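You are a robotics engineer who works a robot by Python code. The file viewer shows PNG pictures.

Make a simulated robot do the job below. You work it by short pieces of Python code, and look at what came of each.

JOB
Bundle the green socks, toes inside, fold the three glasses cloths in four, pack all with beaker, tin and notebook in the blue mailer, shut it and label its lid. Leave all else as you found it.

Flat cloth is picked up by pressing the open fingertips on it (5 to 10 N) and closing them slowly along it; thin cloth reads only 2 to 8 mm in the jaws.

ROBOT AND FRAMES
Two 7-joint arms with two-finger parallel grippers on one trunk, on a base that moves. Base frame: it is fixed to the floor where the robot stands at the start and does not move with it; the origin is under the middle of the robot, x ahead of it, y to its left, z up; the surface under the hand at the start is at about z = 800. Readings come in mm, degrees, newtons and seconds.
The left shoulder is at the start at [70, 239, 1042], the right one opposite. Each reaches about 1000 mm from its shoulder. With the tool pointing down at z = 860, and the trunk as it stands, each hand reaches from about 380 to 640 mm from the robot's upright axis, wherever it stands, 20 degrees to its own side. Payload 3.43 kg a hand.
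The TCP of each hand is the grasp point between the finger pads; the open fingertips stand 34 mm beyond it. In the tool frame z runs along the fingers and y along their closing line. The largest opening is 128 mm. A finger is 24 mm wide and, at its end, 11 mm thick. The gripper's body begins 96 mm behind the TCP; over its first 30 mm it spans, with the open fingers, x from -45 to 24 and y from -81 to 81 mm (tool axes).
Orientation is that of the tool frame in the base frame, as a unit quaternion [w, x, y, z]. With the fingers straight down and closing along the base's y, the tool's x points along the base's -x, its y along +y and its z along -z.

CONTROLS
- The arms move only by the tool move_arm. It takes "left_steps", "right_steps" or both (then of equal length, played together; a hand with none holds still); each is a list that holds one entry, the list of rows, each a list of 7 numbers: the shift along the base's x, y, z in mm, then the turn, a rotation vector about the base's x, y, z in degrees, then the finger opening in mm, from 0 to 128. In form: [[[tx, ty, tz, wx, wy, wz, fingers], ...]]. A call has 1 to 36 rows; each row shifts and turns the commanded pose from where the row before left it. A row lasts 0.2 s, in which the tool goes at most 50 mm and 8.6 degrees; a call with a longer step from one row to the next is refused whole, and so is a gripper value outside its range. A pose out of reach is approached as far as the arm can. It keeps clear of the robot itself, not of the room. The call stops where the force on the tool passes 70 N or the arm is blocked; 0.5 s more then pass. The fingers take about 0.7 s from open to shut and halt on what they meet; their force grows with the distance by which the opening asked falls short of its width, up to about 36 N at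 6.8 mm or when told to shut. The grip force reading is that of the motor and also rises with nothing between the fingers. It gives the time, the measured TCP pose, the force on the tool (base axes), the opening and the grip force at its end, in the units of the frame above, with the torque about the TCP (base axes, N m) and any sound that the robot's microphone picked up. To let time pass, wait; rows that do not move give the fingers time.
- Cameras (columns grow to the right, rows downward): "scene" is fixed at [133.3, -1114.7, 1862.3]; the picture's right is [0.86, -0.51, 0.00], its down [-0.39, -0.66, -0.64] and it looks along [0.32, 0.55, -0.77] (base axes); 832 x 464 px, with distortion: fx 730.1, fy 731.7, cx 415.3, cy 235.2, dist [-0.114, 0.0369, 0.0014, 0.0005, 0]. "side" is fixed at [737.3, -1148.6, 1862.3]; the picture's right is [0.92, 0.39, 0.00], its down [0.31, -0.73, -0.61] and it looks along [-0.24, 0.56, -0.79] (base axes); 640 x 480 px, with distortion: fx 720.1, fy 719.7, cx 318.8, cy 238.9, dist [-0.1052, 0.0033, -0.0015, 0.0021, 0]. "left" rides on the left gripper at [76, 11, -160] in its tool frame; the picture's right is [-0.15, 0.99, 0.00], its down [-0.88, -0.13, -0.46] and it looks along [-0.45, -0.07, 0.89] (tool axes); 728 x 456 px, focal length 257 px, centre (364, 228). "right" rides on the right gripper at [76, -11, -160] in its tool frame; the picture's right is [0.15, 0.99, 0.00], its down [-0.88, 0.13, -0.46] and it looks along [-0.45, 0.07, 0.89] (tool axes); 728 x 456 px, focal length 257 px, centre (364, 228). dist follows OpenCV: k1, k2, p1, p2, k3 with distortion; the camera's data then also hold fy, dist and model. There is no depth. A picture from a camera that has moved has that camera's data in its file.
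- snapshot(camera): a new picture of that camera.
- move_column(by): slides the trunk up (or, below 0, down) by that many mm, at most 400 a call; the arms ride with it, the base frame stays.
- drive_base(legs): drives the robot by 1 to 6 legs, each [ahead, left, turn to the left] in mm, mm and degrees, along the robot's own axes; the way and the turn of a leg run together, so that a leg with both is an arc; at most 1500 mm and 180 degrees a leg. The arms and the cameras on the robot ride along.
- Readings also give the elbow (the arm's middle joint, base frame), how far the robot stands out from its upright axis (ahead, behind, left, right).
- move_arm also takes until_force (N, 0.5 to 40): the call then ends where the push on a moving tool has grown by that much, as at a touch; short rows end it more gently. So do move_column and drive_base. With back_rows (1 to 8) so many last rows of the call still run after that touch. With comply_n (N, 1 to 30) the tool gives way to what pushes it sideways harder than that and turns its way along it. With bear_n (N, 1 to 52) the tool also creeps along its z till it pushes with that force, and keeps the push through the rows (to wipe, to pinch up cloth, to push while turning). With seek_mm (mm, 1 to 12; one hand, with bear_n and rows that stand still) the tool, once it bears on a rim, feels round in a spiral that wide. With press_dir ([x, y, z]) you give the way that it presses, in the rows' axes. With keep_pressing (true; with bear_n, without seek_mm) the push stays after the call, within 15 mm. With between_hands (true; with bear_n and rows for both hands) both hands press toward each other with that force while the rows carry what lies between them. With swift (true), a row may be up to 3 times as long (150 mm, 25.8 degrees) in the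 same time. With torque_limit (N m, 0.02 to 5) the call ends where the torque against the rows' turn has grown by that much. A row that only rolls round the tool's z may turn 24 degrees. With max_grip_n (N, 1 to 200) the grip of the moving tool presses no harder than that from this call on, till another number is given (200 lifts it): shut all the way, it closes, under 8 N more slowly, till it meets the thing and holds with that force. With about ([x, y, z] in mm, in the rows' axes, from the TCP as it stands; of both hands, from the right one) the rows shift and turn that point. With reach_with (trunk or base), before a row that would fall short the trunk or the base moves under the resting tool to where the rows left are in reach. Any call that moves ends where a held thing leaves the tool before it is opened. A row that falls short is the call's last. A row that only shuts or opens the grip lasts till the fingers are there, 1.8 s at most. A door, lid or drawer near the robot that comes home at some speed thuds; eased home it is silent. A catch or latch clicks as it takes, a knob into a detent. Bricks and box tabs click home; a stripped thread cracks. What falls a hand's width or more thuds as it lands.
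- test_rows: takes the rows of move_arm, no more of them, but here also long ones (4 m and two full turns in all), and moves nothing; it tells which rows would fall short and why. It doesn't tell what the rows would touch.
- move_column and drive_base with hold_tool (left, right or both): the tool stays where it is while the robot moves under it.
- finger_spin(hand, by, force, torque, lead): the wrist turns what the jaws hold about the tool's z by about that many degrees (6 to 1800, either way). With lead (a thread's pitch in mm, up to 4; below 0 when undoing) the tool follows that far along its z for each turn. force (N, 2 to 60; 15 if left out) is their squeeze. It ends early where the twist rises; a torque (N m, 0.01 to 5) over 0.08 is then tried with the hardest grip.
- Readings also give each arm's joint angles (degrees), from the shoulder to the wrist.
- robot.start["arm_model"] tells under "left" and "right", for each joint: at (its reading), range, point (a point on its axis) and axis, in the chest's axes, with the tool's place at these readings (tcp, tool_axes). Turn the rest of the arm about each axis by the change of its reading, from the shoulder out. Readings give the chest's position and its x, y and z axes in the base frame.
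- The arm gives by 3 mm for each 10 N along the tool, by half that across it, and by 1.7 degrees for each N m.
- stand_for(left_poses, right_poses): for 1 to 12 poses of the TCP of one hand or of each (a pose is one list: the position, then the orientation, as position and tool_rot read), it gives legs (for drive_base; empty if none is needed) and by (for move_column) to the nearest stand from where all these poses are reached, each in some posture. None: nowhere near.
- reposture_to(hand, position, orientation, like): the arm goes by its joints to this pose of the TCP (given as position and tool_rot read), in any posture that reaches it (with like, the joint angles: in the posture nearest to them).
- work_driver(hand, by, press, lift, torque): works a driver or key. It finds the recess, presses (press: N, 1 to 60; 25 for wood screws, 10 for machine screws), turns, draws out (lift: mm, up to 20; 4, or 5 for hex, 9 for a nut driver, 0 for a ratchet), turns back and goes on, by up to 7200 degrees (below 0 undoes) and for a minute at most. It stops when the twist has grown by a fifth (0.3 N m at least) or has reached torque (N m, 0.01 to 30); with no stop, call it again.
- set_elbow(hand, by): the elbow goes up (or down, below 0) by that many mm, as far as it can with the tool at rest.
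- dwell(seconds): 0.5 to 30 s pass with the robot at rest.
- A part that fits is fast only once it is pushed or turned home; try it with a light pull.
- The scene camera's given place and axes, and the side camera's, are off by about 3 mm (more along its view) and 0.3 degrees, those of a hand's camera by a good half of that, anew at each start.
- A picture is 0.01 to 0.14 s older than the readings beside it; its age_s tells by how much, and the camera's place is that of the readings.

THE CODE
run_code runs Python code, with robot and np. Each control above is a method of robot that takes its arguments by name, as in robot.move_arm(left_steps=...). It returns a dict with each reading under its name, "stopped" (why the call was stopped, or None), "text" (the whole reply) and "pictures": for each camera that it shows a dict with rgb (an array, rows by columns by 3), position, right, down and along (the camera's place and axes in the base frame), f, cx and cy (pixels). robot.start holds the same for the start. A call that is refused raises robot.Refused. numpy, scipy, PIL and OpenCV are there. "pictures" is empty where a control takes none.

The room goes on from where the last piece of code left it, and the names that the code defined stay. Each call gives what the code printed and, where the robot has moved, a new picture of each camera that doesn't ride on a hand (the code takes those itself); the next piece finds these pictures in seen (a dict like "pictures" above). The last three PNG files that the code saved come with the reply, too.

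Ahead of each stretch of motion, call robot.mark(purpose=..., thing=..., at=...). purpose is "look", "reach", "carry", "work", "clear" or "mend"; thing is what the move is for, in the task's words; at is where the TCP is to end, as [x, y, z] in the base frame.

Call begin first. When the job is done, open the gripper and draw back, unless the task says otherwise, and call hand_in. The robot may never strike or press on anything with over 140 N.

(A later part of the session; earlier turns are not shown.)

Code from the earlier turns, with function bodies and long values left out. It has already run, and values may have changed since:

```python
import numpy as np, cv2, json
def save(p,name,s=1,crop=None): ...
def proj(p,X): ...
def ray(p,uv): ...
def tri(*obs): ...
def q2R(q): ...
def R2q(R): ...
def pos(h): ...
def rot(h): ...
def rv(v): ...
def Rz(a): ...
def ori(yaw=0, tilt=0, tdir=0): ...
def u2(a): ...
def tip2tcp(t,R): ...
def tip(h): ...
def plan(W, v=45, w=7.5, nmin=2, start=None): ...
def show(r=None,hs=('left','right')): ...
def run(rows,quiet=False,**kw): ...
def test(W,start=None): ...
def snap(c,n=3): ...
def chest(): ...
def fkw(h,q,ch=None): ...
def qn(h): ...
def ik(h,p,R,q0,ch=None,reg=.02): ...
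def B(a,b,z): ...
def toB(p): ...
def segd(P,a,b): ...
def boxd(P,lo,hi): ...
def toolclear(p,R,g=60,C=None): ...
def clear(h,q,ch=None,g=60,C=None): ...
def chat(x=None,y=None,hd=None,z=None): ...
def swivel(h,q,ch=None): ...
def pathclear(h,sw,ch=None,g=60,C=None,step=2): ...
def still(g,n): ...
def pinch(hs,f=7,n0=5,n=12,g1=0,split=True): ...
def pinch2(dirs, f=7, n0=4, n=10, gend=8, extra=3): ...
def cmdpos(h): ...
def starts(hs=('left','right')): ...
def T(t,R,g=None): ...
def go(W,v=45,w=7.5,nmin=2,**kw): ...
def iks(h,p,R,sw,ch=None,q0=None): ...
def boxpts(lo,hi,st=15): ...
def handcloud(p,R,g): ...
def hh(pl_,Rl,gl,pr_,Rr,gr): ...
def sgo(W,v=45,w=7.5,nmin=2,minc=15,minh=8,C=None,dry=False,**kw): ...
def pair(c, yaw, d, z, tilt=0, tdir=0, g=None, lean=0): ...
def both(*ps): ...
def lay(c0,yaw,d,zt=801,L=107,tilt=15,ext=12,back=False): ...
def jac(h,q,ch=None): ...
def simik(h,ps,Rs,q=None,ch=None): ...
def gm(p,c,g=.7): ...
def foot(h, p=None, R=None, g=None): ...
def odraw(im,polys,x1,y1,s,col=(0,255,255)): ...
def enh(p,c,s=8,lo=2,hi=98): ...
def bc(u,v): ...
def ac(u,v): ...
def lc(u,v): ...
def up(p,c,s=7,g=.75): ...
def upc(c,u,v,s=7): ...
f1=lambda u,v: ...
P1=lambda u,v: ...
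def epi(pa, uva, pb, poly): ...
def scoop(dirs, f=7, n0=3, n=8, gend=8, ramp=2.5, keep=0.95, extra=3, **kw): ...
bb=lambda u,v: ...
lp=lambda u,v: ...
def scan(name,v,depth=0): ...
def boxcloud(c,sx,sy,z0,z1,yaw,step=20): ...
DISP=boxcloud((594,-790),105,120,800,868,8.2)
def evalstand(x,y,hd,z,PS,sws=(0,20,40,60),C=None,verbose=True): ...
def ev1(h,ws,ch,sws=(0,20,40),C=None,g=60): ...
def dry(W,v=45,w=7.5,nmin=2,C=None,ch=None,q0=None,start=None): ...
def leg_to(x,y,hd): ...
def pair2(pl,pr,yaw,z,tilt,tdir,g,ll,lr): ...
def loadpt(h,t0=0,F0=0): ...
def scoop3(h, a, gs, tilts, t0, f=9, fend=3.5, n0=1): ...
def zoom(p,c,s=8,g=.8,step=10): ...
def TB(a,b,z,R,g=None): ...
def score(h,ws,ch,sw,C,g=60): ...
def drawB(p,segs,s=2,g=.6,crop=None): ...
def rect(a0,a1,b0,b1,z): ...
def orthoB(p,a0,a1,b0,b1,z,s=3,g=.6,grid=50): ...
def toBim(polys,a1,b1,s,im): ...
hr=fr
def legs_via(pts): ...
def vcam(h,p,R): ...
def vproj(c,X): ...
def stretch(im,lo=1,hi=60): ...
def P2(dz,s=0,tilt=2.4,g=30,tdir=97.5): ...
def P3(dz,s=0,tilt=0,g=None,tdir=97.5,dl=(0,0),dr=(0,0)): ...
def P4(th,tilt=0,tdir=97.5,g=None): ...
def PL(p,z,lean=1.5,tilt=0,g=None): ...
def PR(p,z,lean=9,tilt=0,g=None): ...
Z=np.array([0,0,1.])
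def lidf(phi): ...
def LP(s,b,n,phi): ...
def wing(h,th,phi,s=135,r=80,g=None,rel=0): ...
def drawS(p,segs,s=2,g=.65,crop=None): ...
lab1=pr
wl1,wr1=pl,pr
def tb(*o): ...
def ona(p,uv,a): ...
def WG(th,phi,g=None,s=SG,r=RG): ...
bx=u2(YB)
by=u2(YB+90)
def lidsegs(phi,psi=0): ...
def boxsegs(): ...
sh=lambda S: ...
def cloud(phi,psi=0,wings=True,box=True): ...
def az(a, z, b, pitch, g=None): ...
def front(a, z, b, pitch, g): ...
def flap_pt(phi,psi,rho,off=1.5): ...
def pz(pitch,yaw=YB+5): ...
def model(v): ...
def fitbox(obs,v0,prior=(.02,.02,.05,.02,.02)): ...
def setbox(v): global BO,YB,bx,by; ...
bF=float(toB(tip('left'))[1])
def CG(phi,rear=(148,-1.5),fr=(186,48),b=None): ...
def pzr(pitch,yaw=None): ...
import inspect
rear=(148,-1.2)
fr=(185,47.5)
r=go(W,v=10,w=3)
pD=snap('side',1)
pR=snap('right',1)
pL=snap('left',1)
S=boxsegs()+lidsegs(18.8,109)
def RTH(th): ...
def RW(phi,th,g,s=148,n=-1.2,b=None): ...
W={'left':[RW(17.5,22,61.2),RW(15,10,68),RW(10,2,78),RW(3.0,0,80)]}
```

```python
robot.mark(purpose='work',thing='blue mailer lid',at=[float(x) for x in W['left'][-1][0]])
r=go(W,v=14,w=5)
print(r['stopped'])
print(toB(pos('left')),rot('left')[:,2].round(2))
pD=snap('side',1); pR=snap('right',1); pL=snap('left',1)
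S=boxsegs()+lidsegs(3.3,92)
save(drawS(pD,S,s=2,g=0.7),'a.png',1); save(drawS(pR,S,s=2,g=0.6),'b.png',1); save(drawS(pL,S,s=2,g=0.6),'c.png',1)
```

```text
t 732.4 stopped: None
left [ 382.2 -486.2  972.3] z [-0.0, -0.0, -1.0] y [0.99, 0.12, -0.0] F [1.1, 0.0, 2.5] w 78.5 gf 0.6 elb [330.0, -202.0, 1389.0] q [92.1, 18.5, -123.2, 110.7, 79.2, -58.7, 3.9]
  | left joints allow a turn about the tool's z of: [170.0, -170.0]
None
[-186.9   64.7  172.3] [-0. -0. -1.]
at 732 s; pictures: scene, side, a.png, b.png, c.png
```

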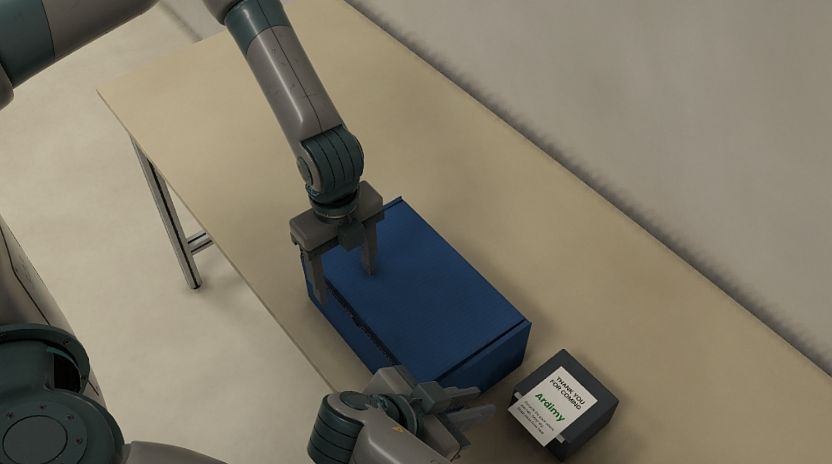

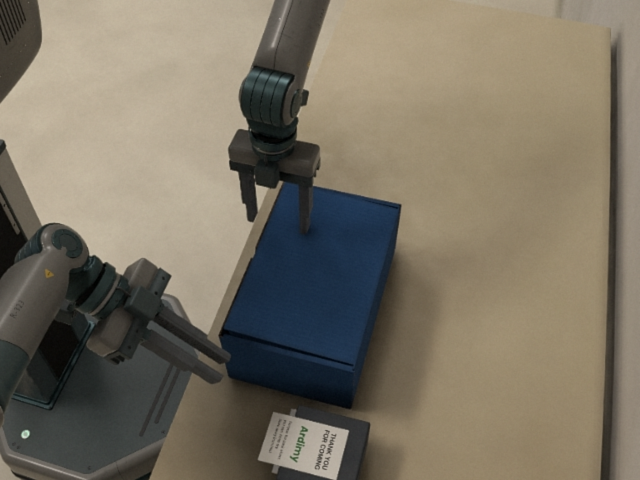

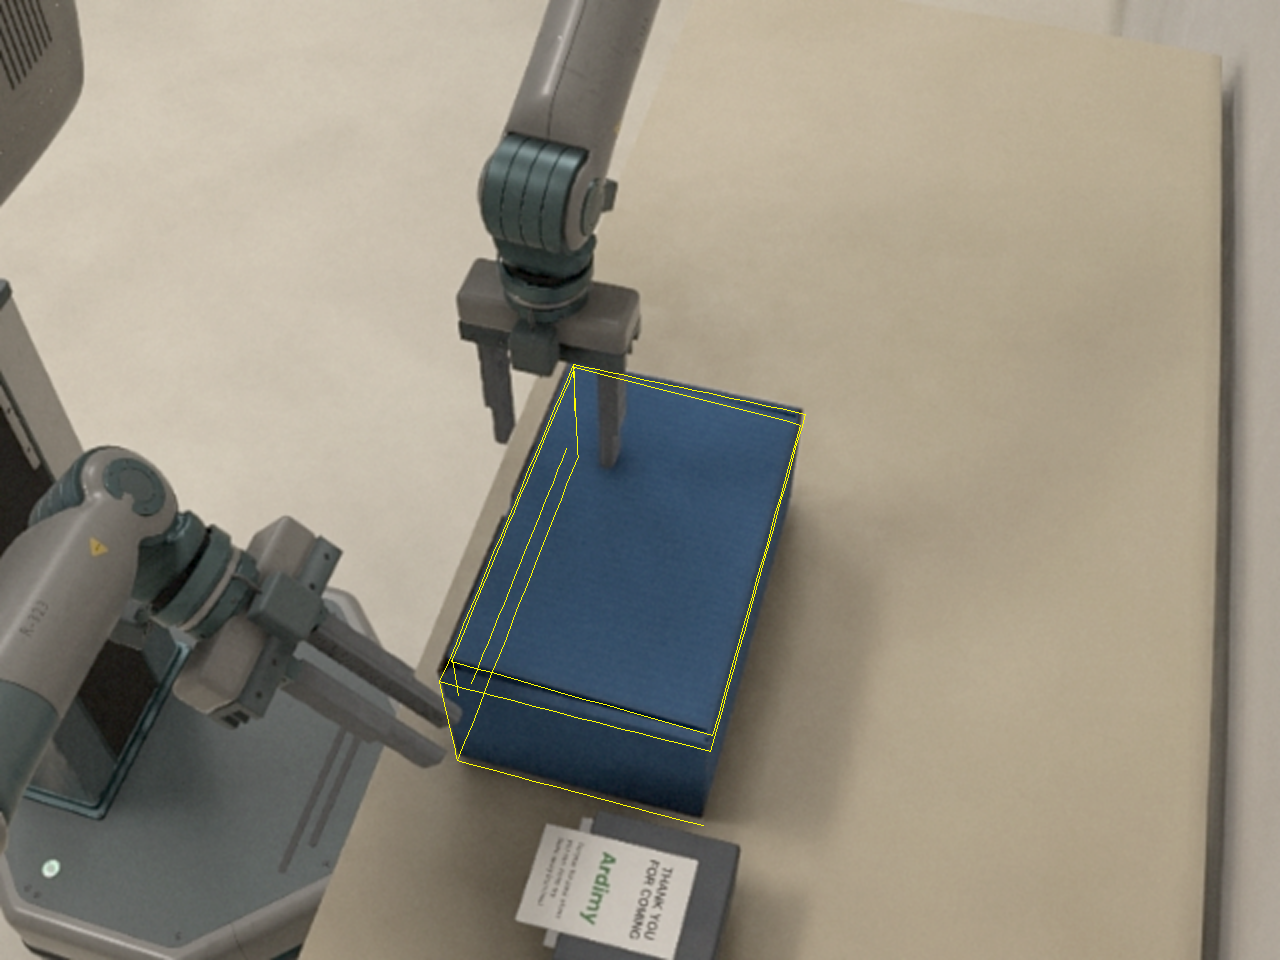

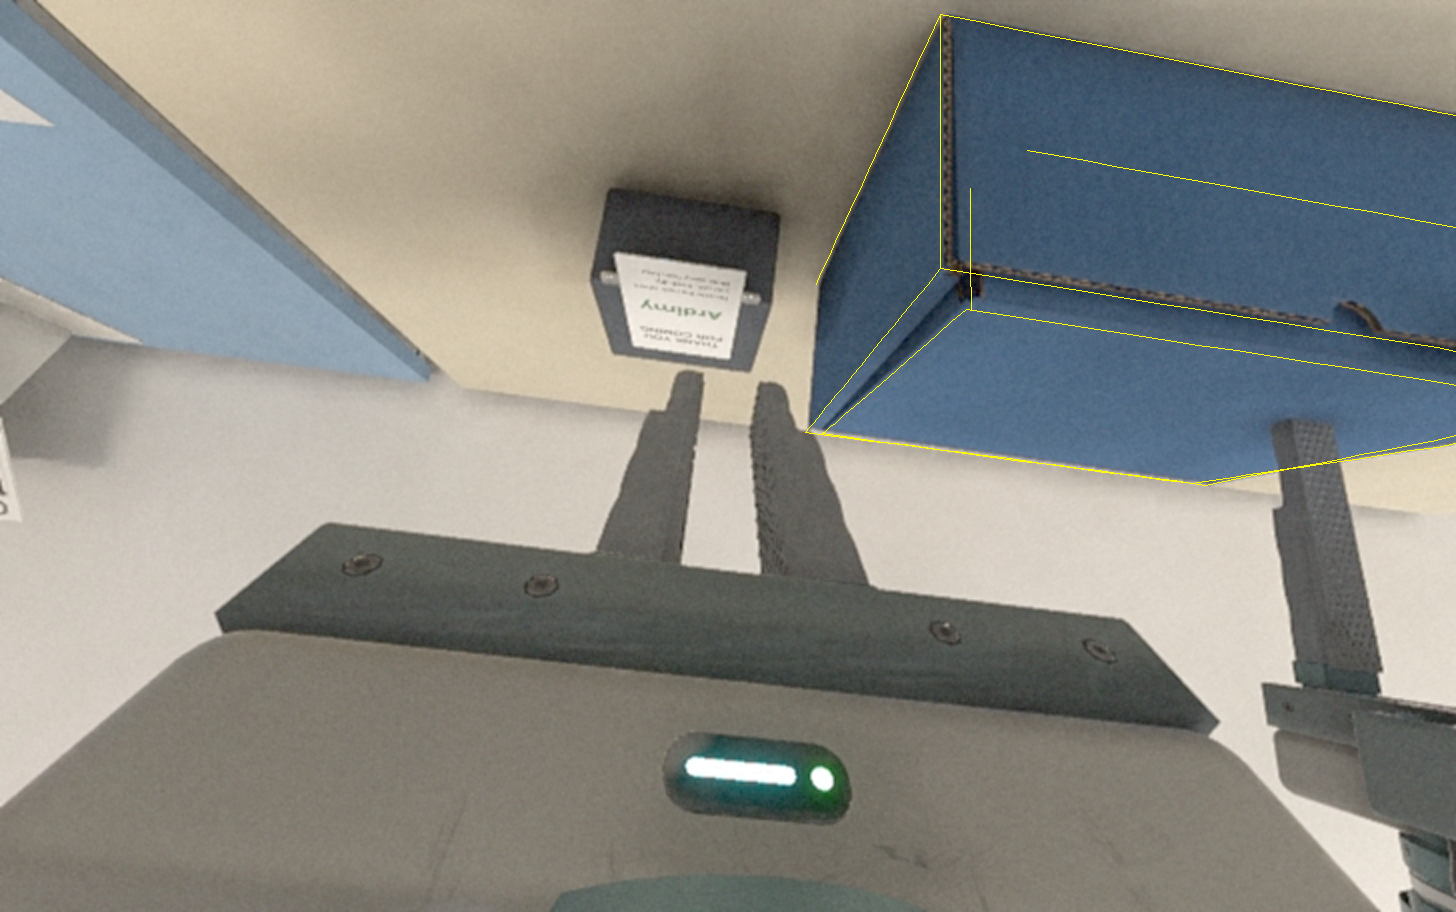

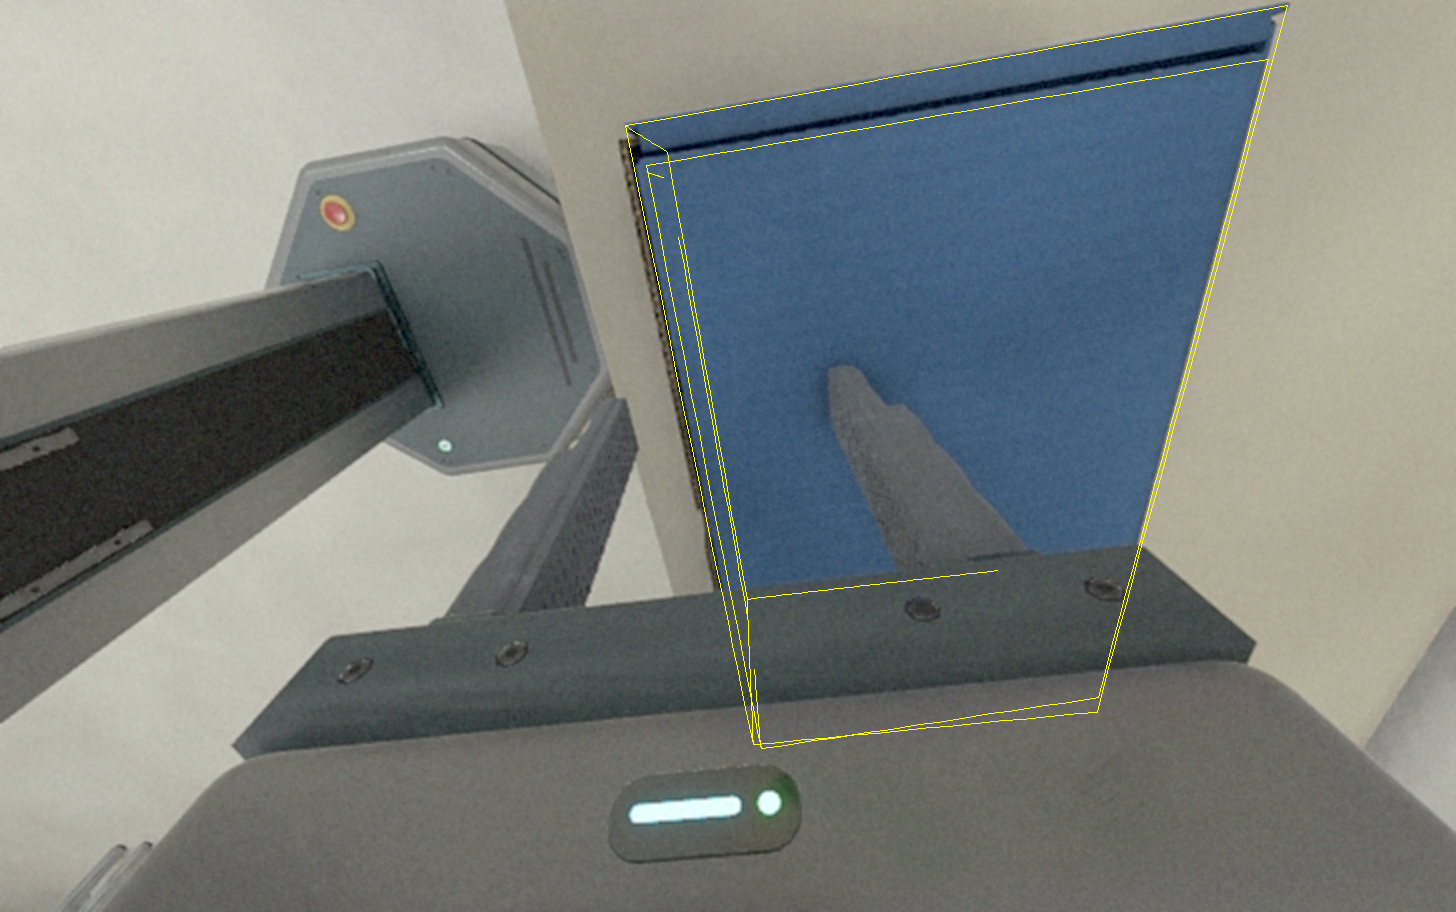

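```python
p=pos('left')
robot.mark(purpose='work',thing='blue mailer lid',at=[float(p[0]),float(p[1]),float(p[2]-11)])
r=run({'left':[[0,0,-2.5,0,0,0,80]]*3+[[0,0,-1.5,0,0,0,80]]*4},until_force=8)
print(r['text'])
print(toB(tip('left')))
pD=snap('side',1); pR=snap('right',1); pL=snap('left',1)
S=boxsegs()+lidsegs(0,90)
save(zoom(pR,(380,0,728,280),4,0.6,20),'a.png',1); save(drawS(pR,S,s=2,g=0.6),'b.png',1); save(drawS(pL,S,s=2,g=0.6),'c.png',1)
```

```text
t 734.0 stopped: None
left [ 382.1 -486.2  959.9] z [0.0, -0.0, -1.0] y [0.99, 0.12, -0.0] F [0.2, -0.9, 5.5] w 78.3 gf 0.2 elb [330.0, -203.0, 1380.0] q [90.8, 18.3, -123.7, 109.8, 77.9, -58.2, 4.0]
  | left joints allow a turn about the tool's z of: [180.0, -190.0]
clock: 734.0
left_position: [382.1, -486.2, 959.9]
left_tool_rot: [0.001, 0.663, 0.748, -0.001]
left_wrist_force: [0.2, -0.9, 5.5]
left_wrist_torque: [0.16, -0.27, -0.07]
left_gripper_width: 78.3
left_grasp_force: 0.2
left_joint angles: [90.8, 18.3, -123.7, 109.8, 77.9, -58.2, 4.0]
left_elbow: [330.0, -203.0, 1380.0]
right_position: [411.3, -784.8, 1004.5]
right_tool_rot: [0.407, -0.057, 0.911, 0.028]
right_wrist_force: [0.0, -0.5, -1.3]
right_wrist_torque: [0.09, -0.14, 0.02]
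right_gripper_width: 20.4
right_grasp_force: 0.1
right_joint angles: [69.3, 51.3, -118.4, 140.8, -1.8, -86.7, 107.8]
right_elbow: [303.0, -1119.0, 1274.0]
left joints allow a turn about the tool's z of: [180.0, -190.0]
trunk travel left (down, up): [-872.0, 68.0]
robot x, y, heading: [-104.8, -612.0, 7.3]
stands out: [570.0, 300.0, 420.0, 640.0]
chest position: [-99.1, -614.0, 1391.2]
chest axes: [[0.991, 0.1339, -0.0037], [-0.1339, 0.991, 0.0011], [0.0038, -0.0005, 1.0]]
[-187.    64.6  125.9]
at 734 s; pictures: scene, side, a.png, b.png, c.png
```

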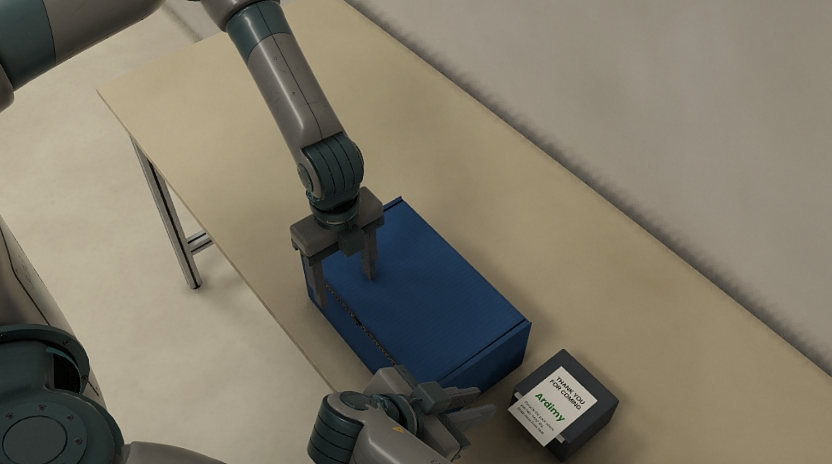

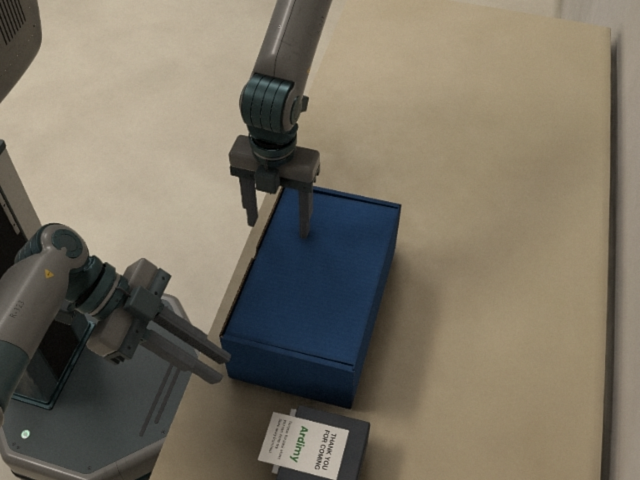

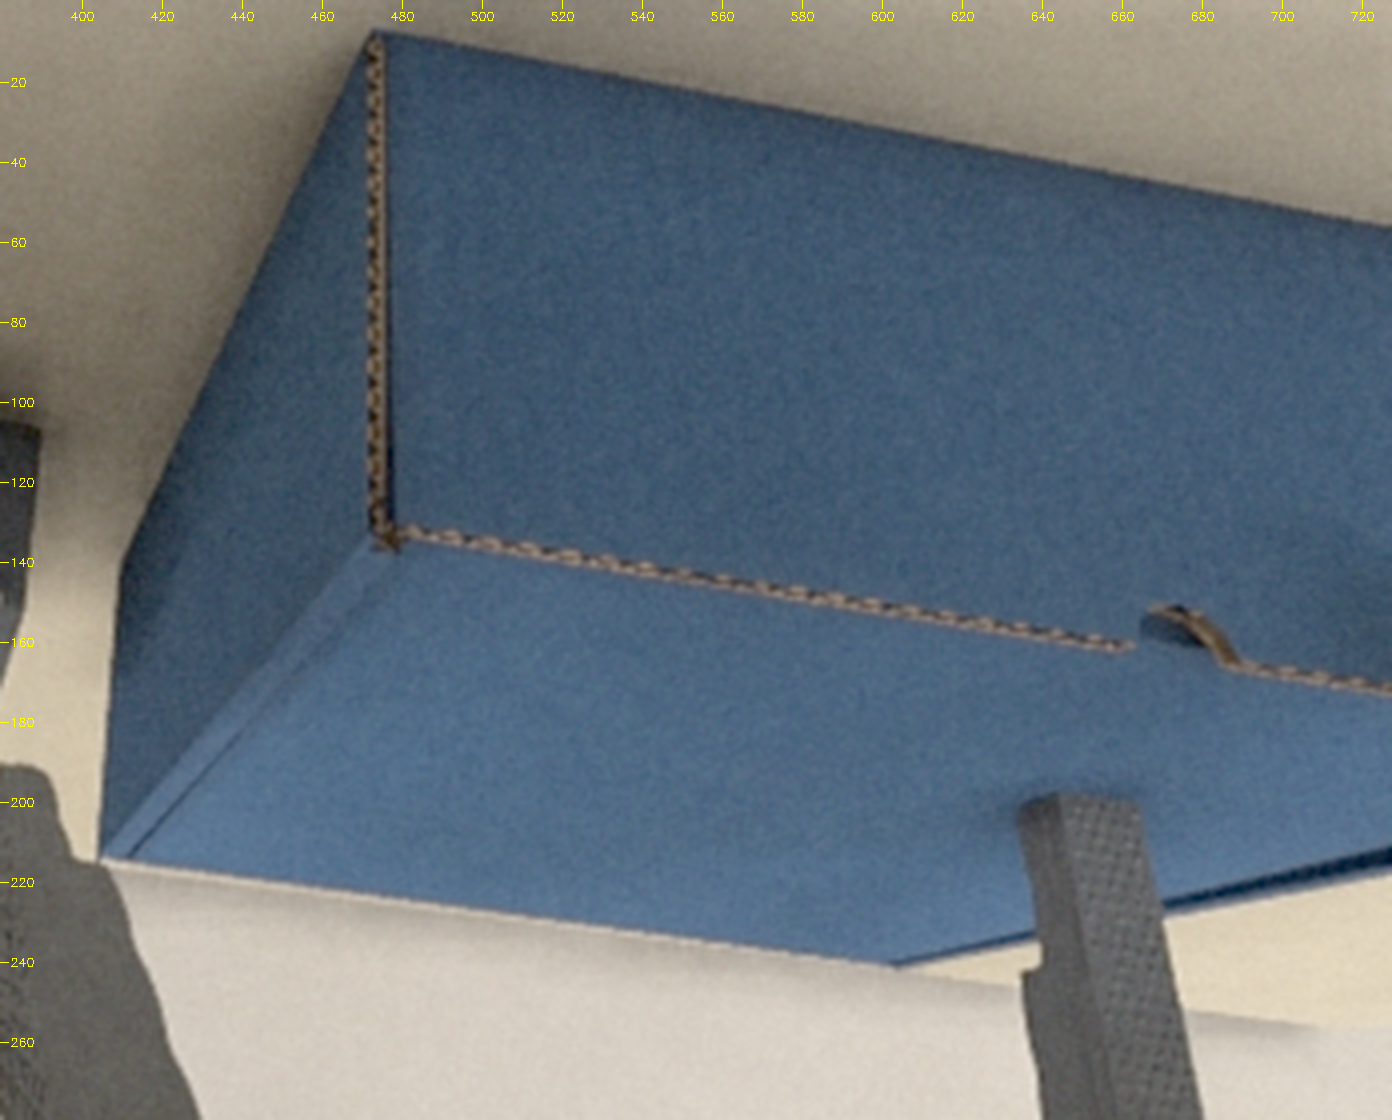

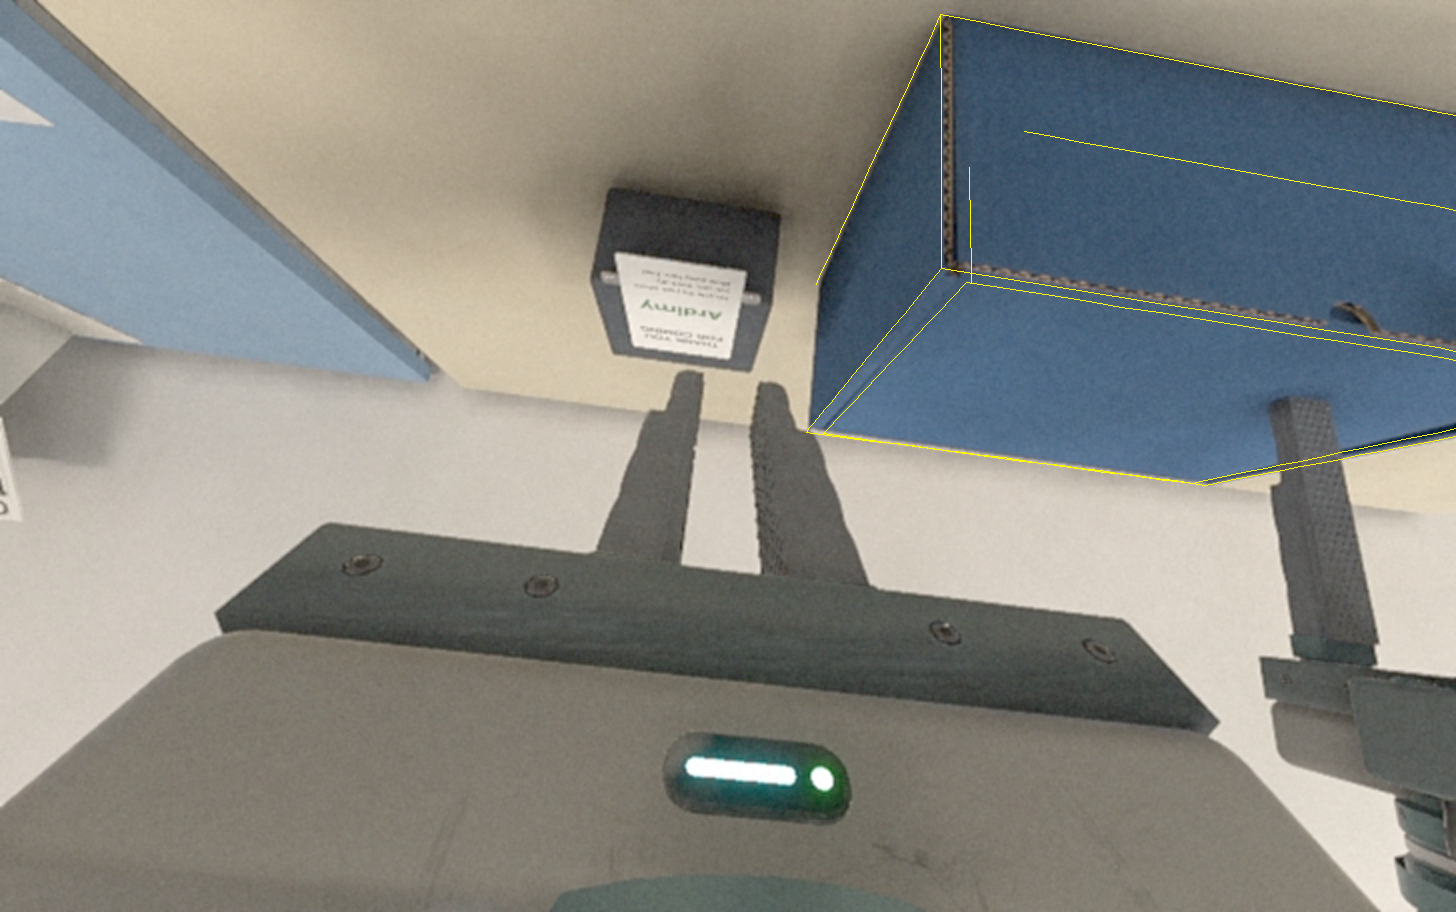

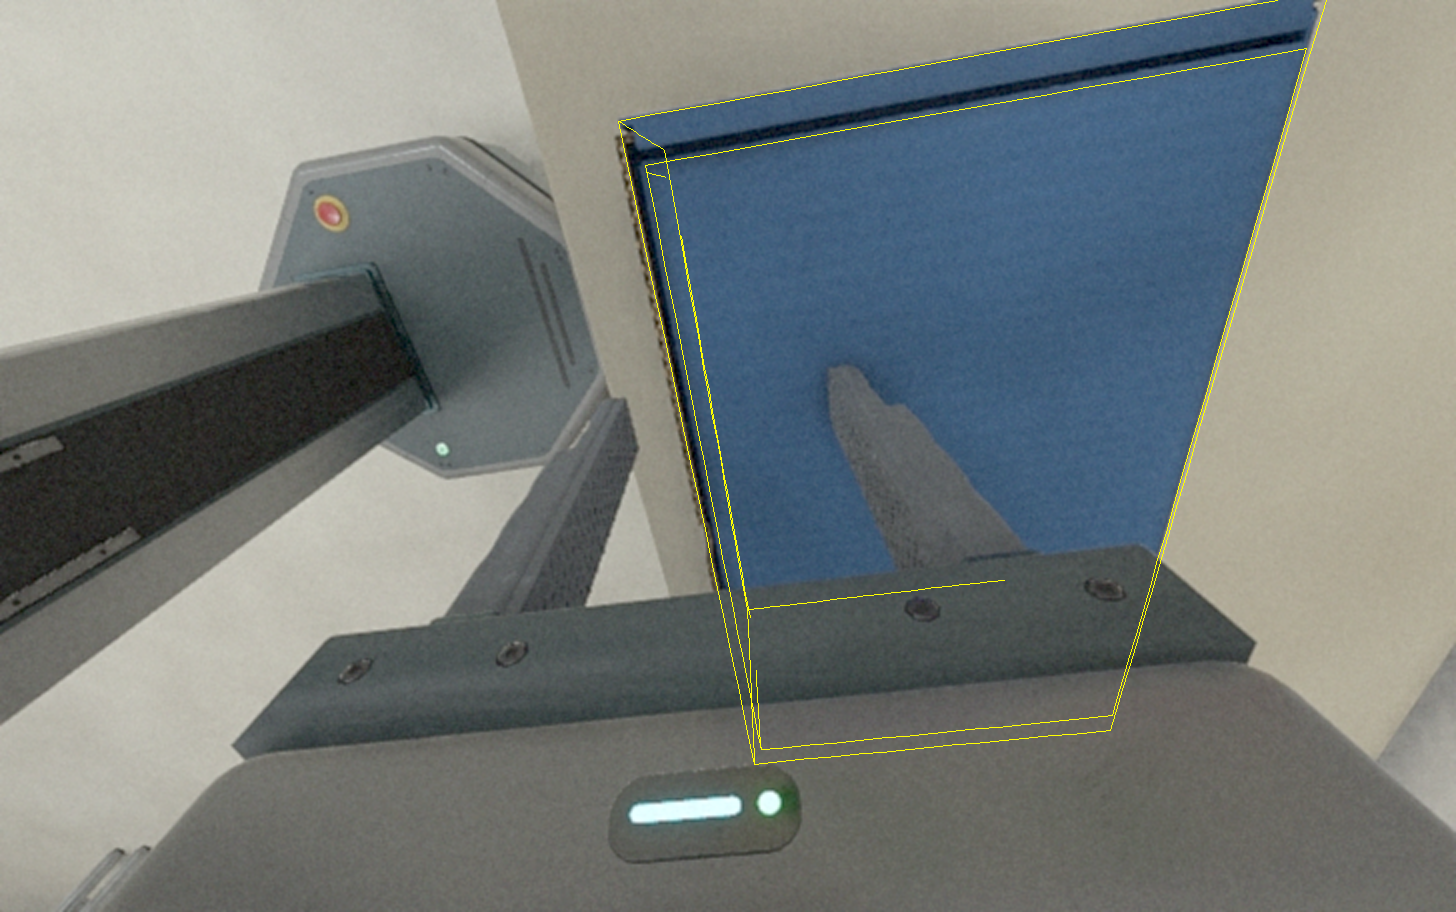

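```python
pR=snap('right',4); labN=pR
pD=snap('side',4); pS=snap('scene',4)
for nm in ['lab1','wr1','wr2','gr','hr']:
    p=globals()[nm]
    print(nm,np.round(p['position']),[np.round(proj(p,np.array(c))) for c in [(500,-763,870),(510,-840,870),(614,-745,870)]])
print(np.round(pR['position']))
save(zoom(pR,(285,85,400,195),10,0.8,10),'a.png',1)
save(zoom(pD,(245,395,380,480),9,0.8,10),'b.png',1)
save(zoom(pS,(495,340,630,464),9,0.8,10),'c.png',1)
```

```text
lab1 [ 503. -887. 1279.] [array([[356., 181.]]), array([[356., 130.]]), array([[285., 181.]])]
wr1 [ 621. -827. 1316.] [array([[419., 160.]]), array([[432., 111.]]), array([[353., 151.]])]
wr2 [ 238. -716. 1020.] [array([[288., 139.]]), array([[216., 135.]]), array([[310., 181.]])]
gr [ 623. -944. 1203.] [array([[560., -17.]]), array([[482., -17.]]), array([[530., 111.]])]
hr [ 599. -949. 1193.] [array([[561.,  56.]]), array([[492.,  40.]]), array([[516., 165.]])]
[ 244. -819. 1055.]
at 734 s; pictures: a.png, b.png, c.png
```

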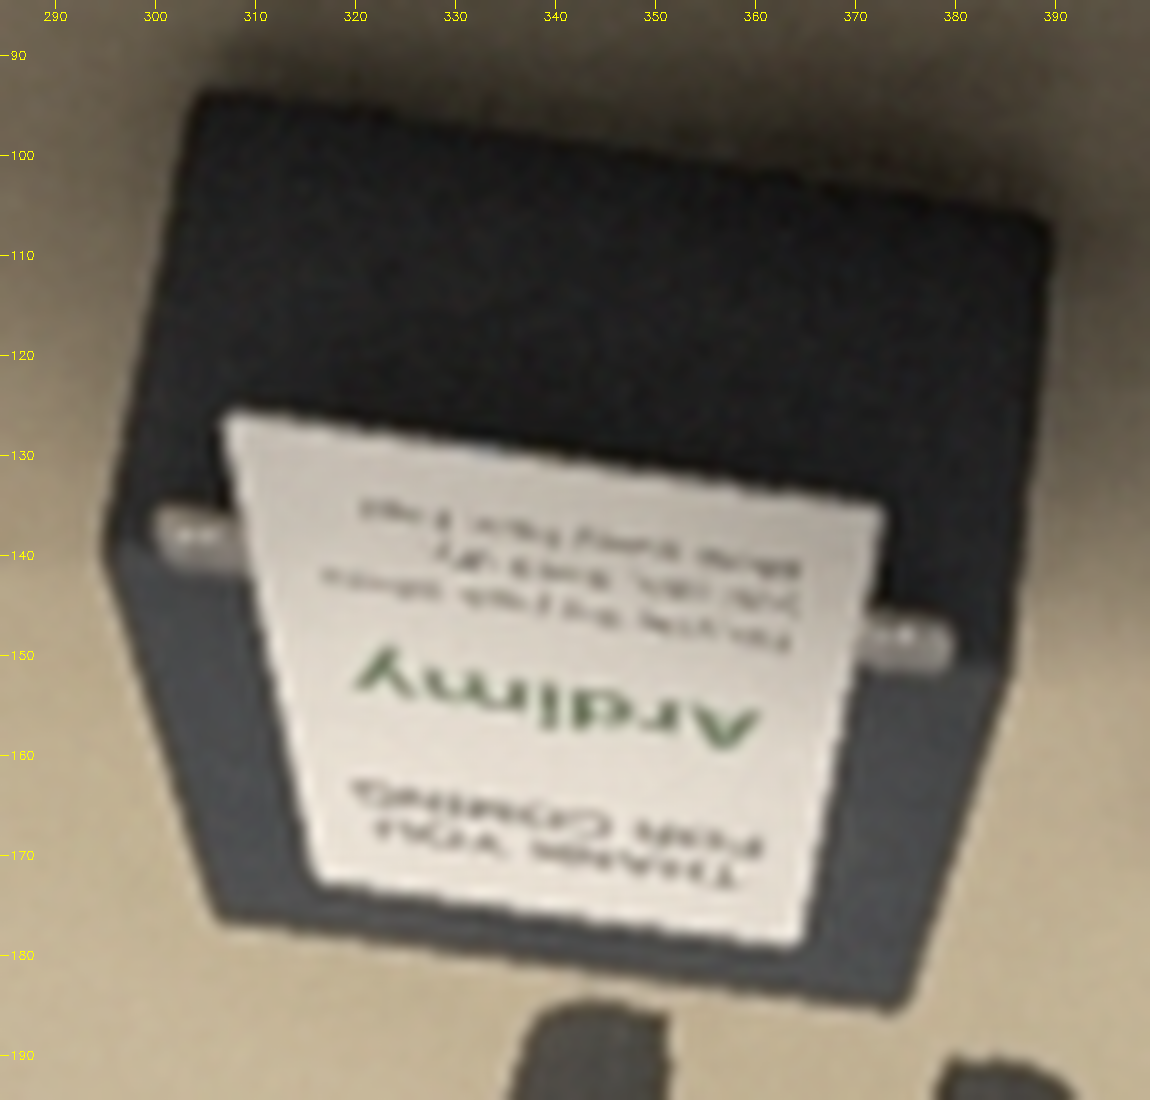

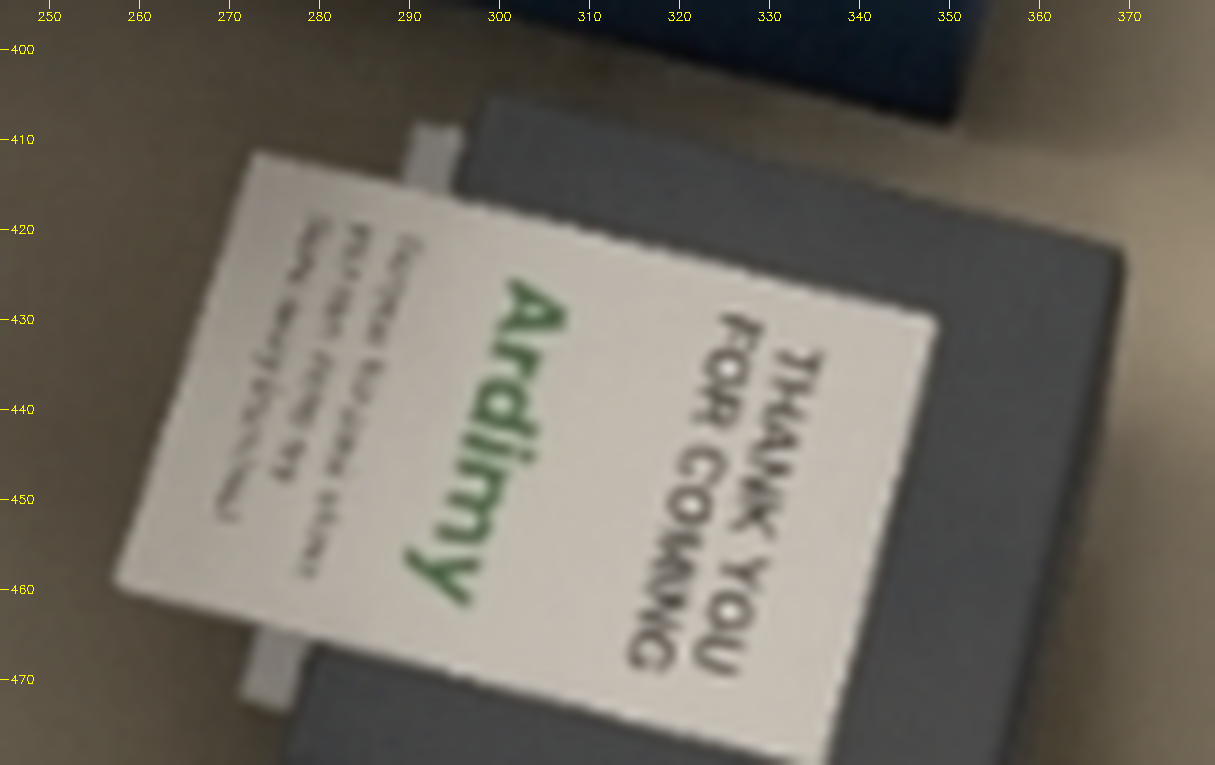

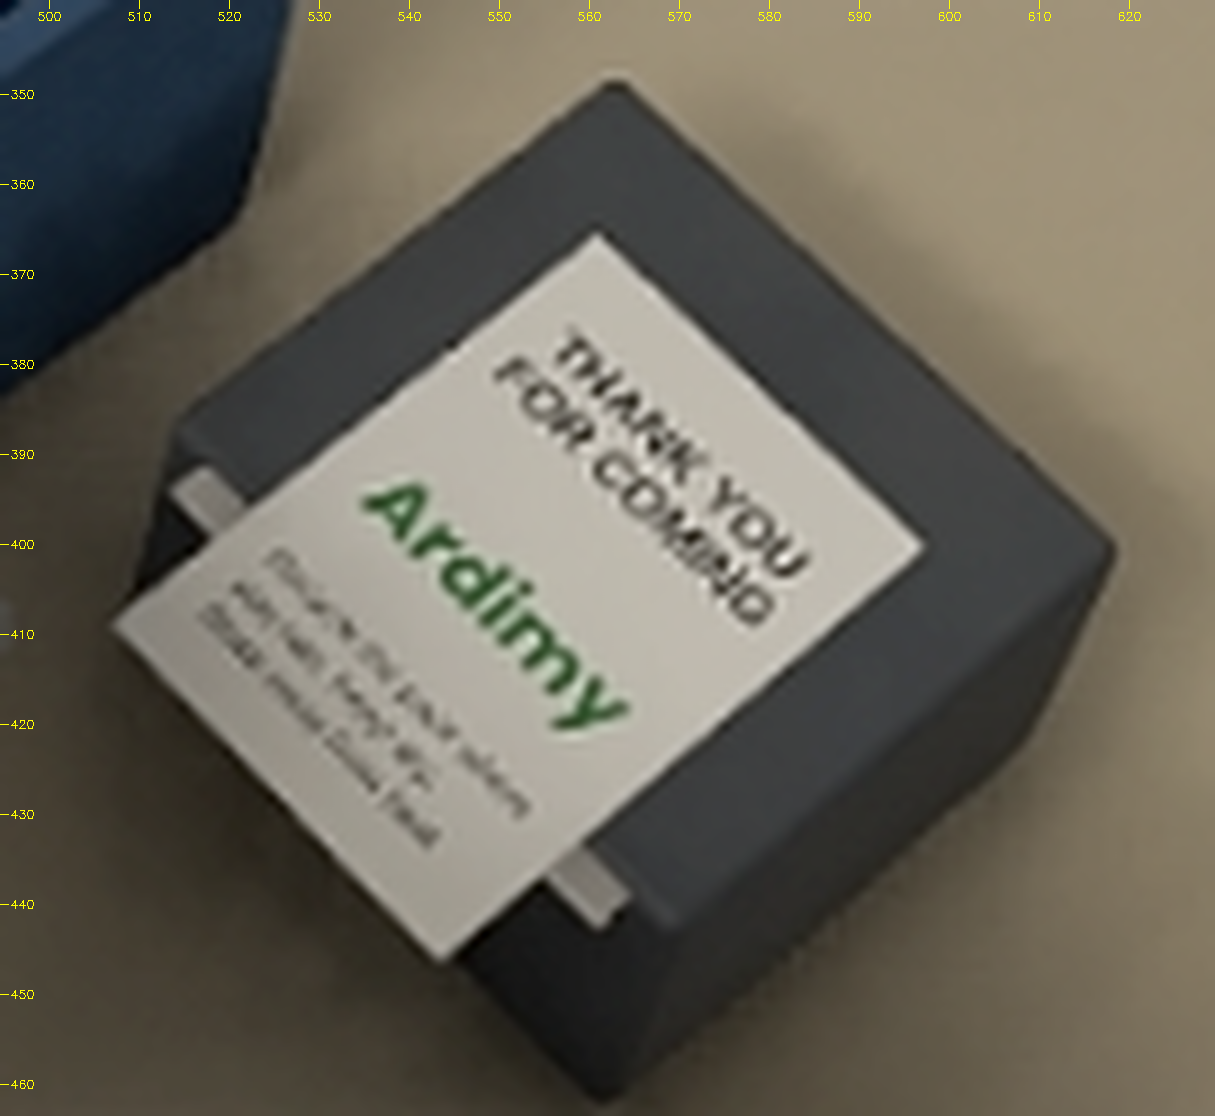

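```python
save(zoom(lab1,(265,105,385,205),10,0.8,10),'a.png',1)
save(zoom(wr1,(335,85,450,180),10,0.8,10),'b.png',1)
save(zoom(hr,(440,25,590,190),7,0.8,10),'c.png',1)
```

```text
at 734 s; pictures: a.png, b.png, c.png
```

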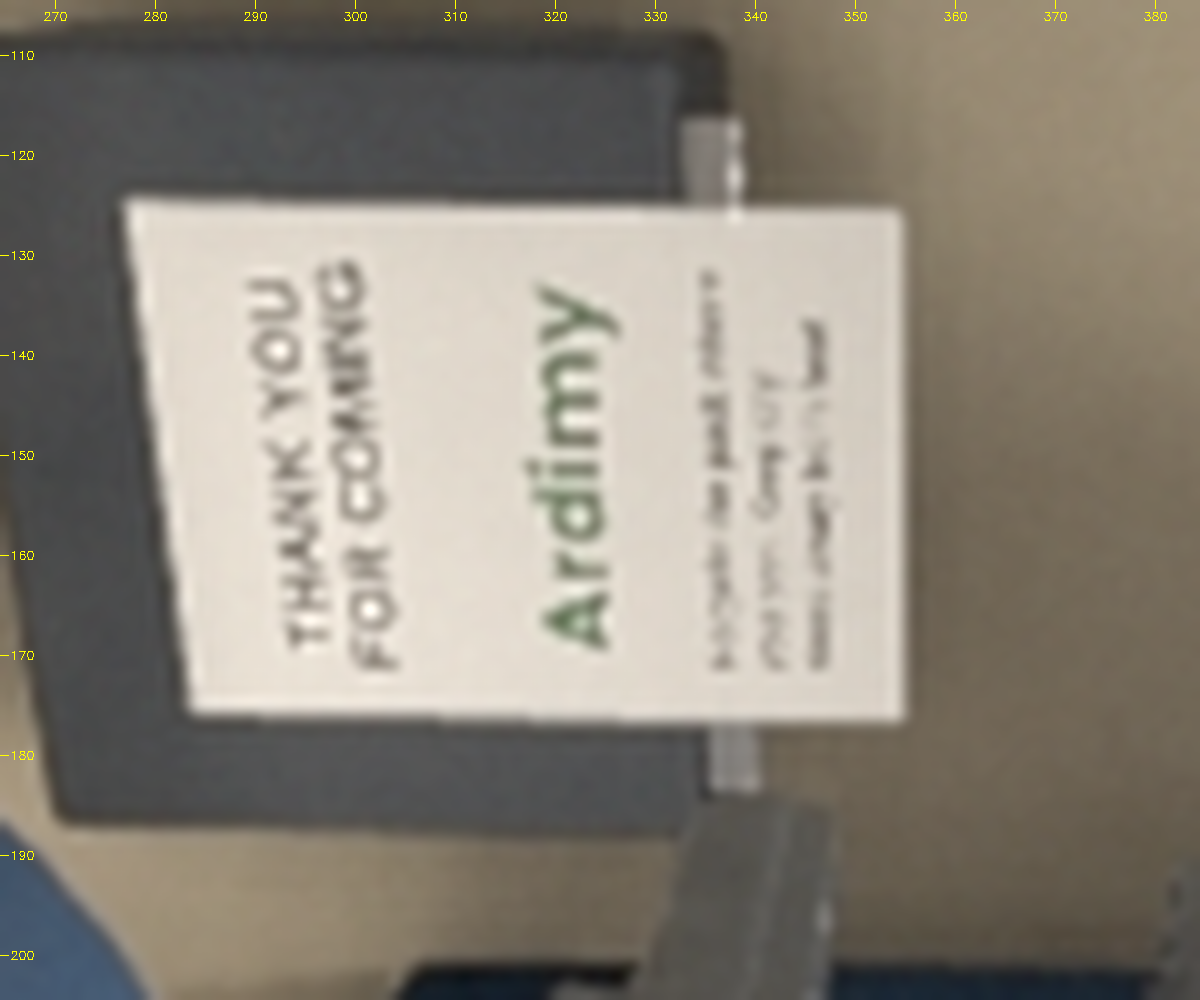

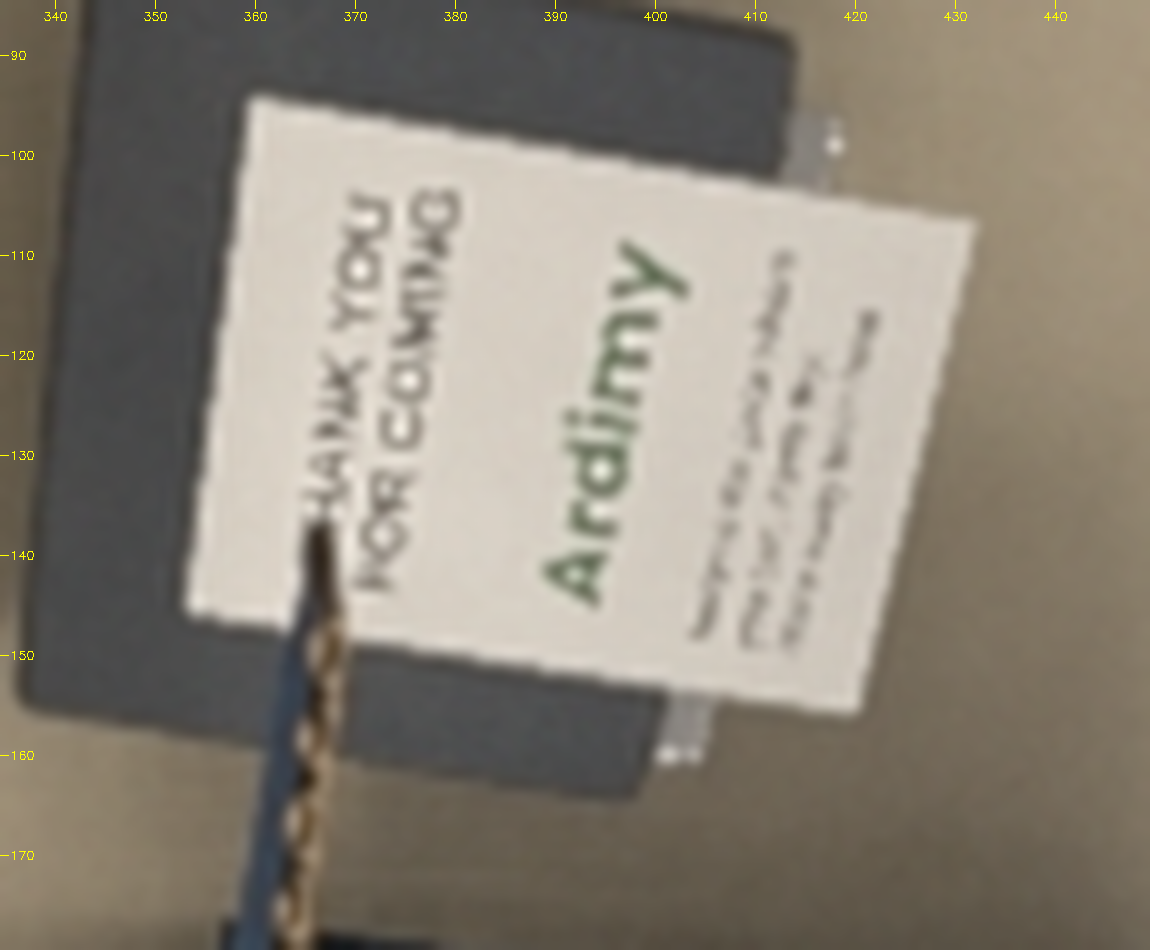

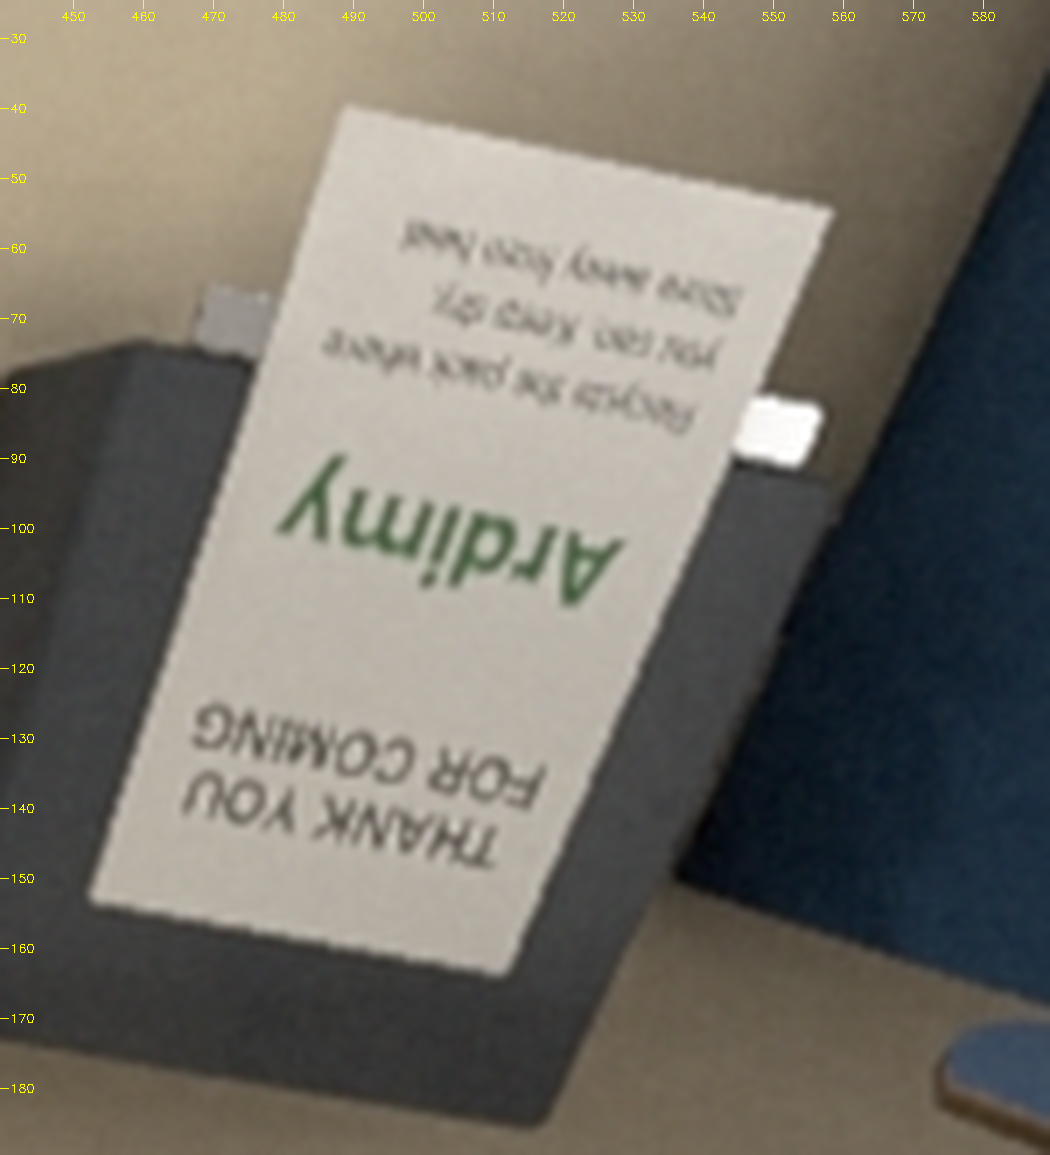

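```python
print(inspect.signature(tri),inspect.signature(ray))
obsL={'NL':[(labN,(373.2,135.4)),(lab1,(355.2,176.6)),(wr1,(420.4,156.1)),(hr,(558.8,54.5))],
      'NR':[(labN,(306.5,125.3)),(lab1,(354.8,125.5)),(wr1,(432.3,106.6)),(hr,(488.5,39.4))],
      'FL':[(labN,(364.7,179.3)),(lab1,(283.6,175.9)),(wr1,(353.0,146.0)),(hr,(512.0,164.1))],
      'FR':[(labN,(316.0,172.6)),(lab1,(276.7,124.3)),(wr1,(359.5,93.9)),(hr,(452.0,153.4))],
      'barL':[(labN,(379.5,146.8)),(lab1,(340.5,183.6)),(wr1,(404.8,161.0)),(hr,(557.2,82.5))],
      'barR':[(labN,(299.8,135.8)),(lab1,(338.8,116.3)),(wr1,(419.3,96.4)),(hr,(469.8,65.3))]}
def tri2(o):
    A=np.zeros((3,3));b=np.zeros(3);rs=[]
    for p,uv in o:
        d=np.array(p['along'])+(uv[0]-p['cx'])/p['f']*np.array(p['right'])+(uv[1]-p['cy'])/p['f']*np.array(p['down']); d/=np.linalg.norm(d)
        M=np.eye(3)-np.outer(d,d); A+=M; b+=M@np.array(p['position']); rs.append((np.array(p['position']),M))
    X=np.linalg.solve(A,b)
    return X,[round(float(np.linalg.norm(M@(X-c))),1) for c,M in rs]
LB={}
for k,o in obsL.items():
    X,e=tri2(o); LB[k]=X; print(k,X,toB(X),e)
for a_,b_ in [('NL','FL'),('NR','FR'),('NR','NL'),('FR','FL')]:
    d=LB[b_]-LB[a_]; print(a_,b_,np.linalg.norm(d).round(1),np.degrees(np.arctan2(d[1],d[0])).round(1),d[2].round(1))
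```

```text
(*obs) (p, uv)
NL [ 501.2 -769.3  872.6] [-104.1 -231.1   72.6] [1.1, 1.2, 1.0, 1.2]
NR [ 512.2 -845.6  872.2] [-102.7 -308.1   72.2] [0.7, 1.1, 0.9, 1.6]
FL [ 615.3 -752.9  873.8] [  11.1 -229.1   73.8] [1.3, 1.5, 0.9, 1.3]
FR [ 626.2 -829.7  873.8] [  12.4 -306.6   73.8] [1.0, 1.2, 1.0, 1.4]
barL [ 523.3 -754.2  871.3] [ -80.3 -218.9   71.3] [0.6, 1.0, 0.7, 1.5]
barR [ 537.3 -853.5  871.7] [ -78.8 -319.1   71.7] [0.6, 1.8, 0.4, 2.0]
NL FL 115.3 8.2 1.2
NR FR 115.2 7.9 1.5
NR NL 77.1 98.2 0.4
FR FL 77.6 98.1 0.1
at 734 s; pictures: none, as the robot has not moved
```

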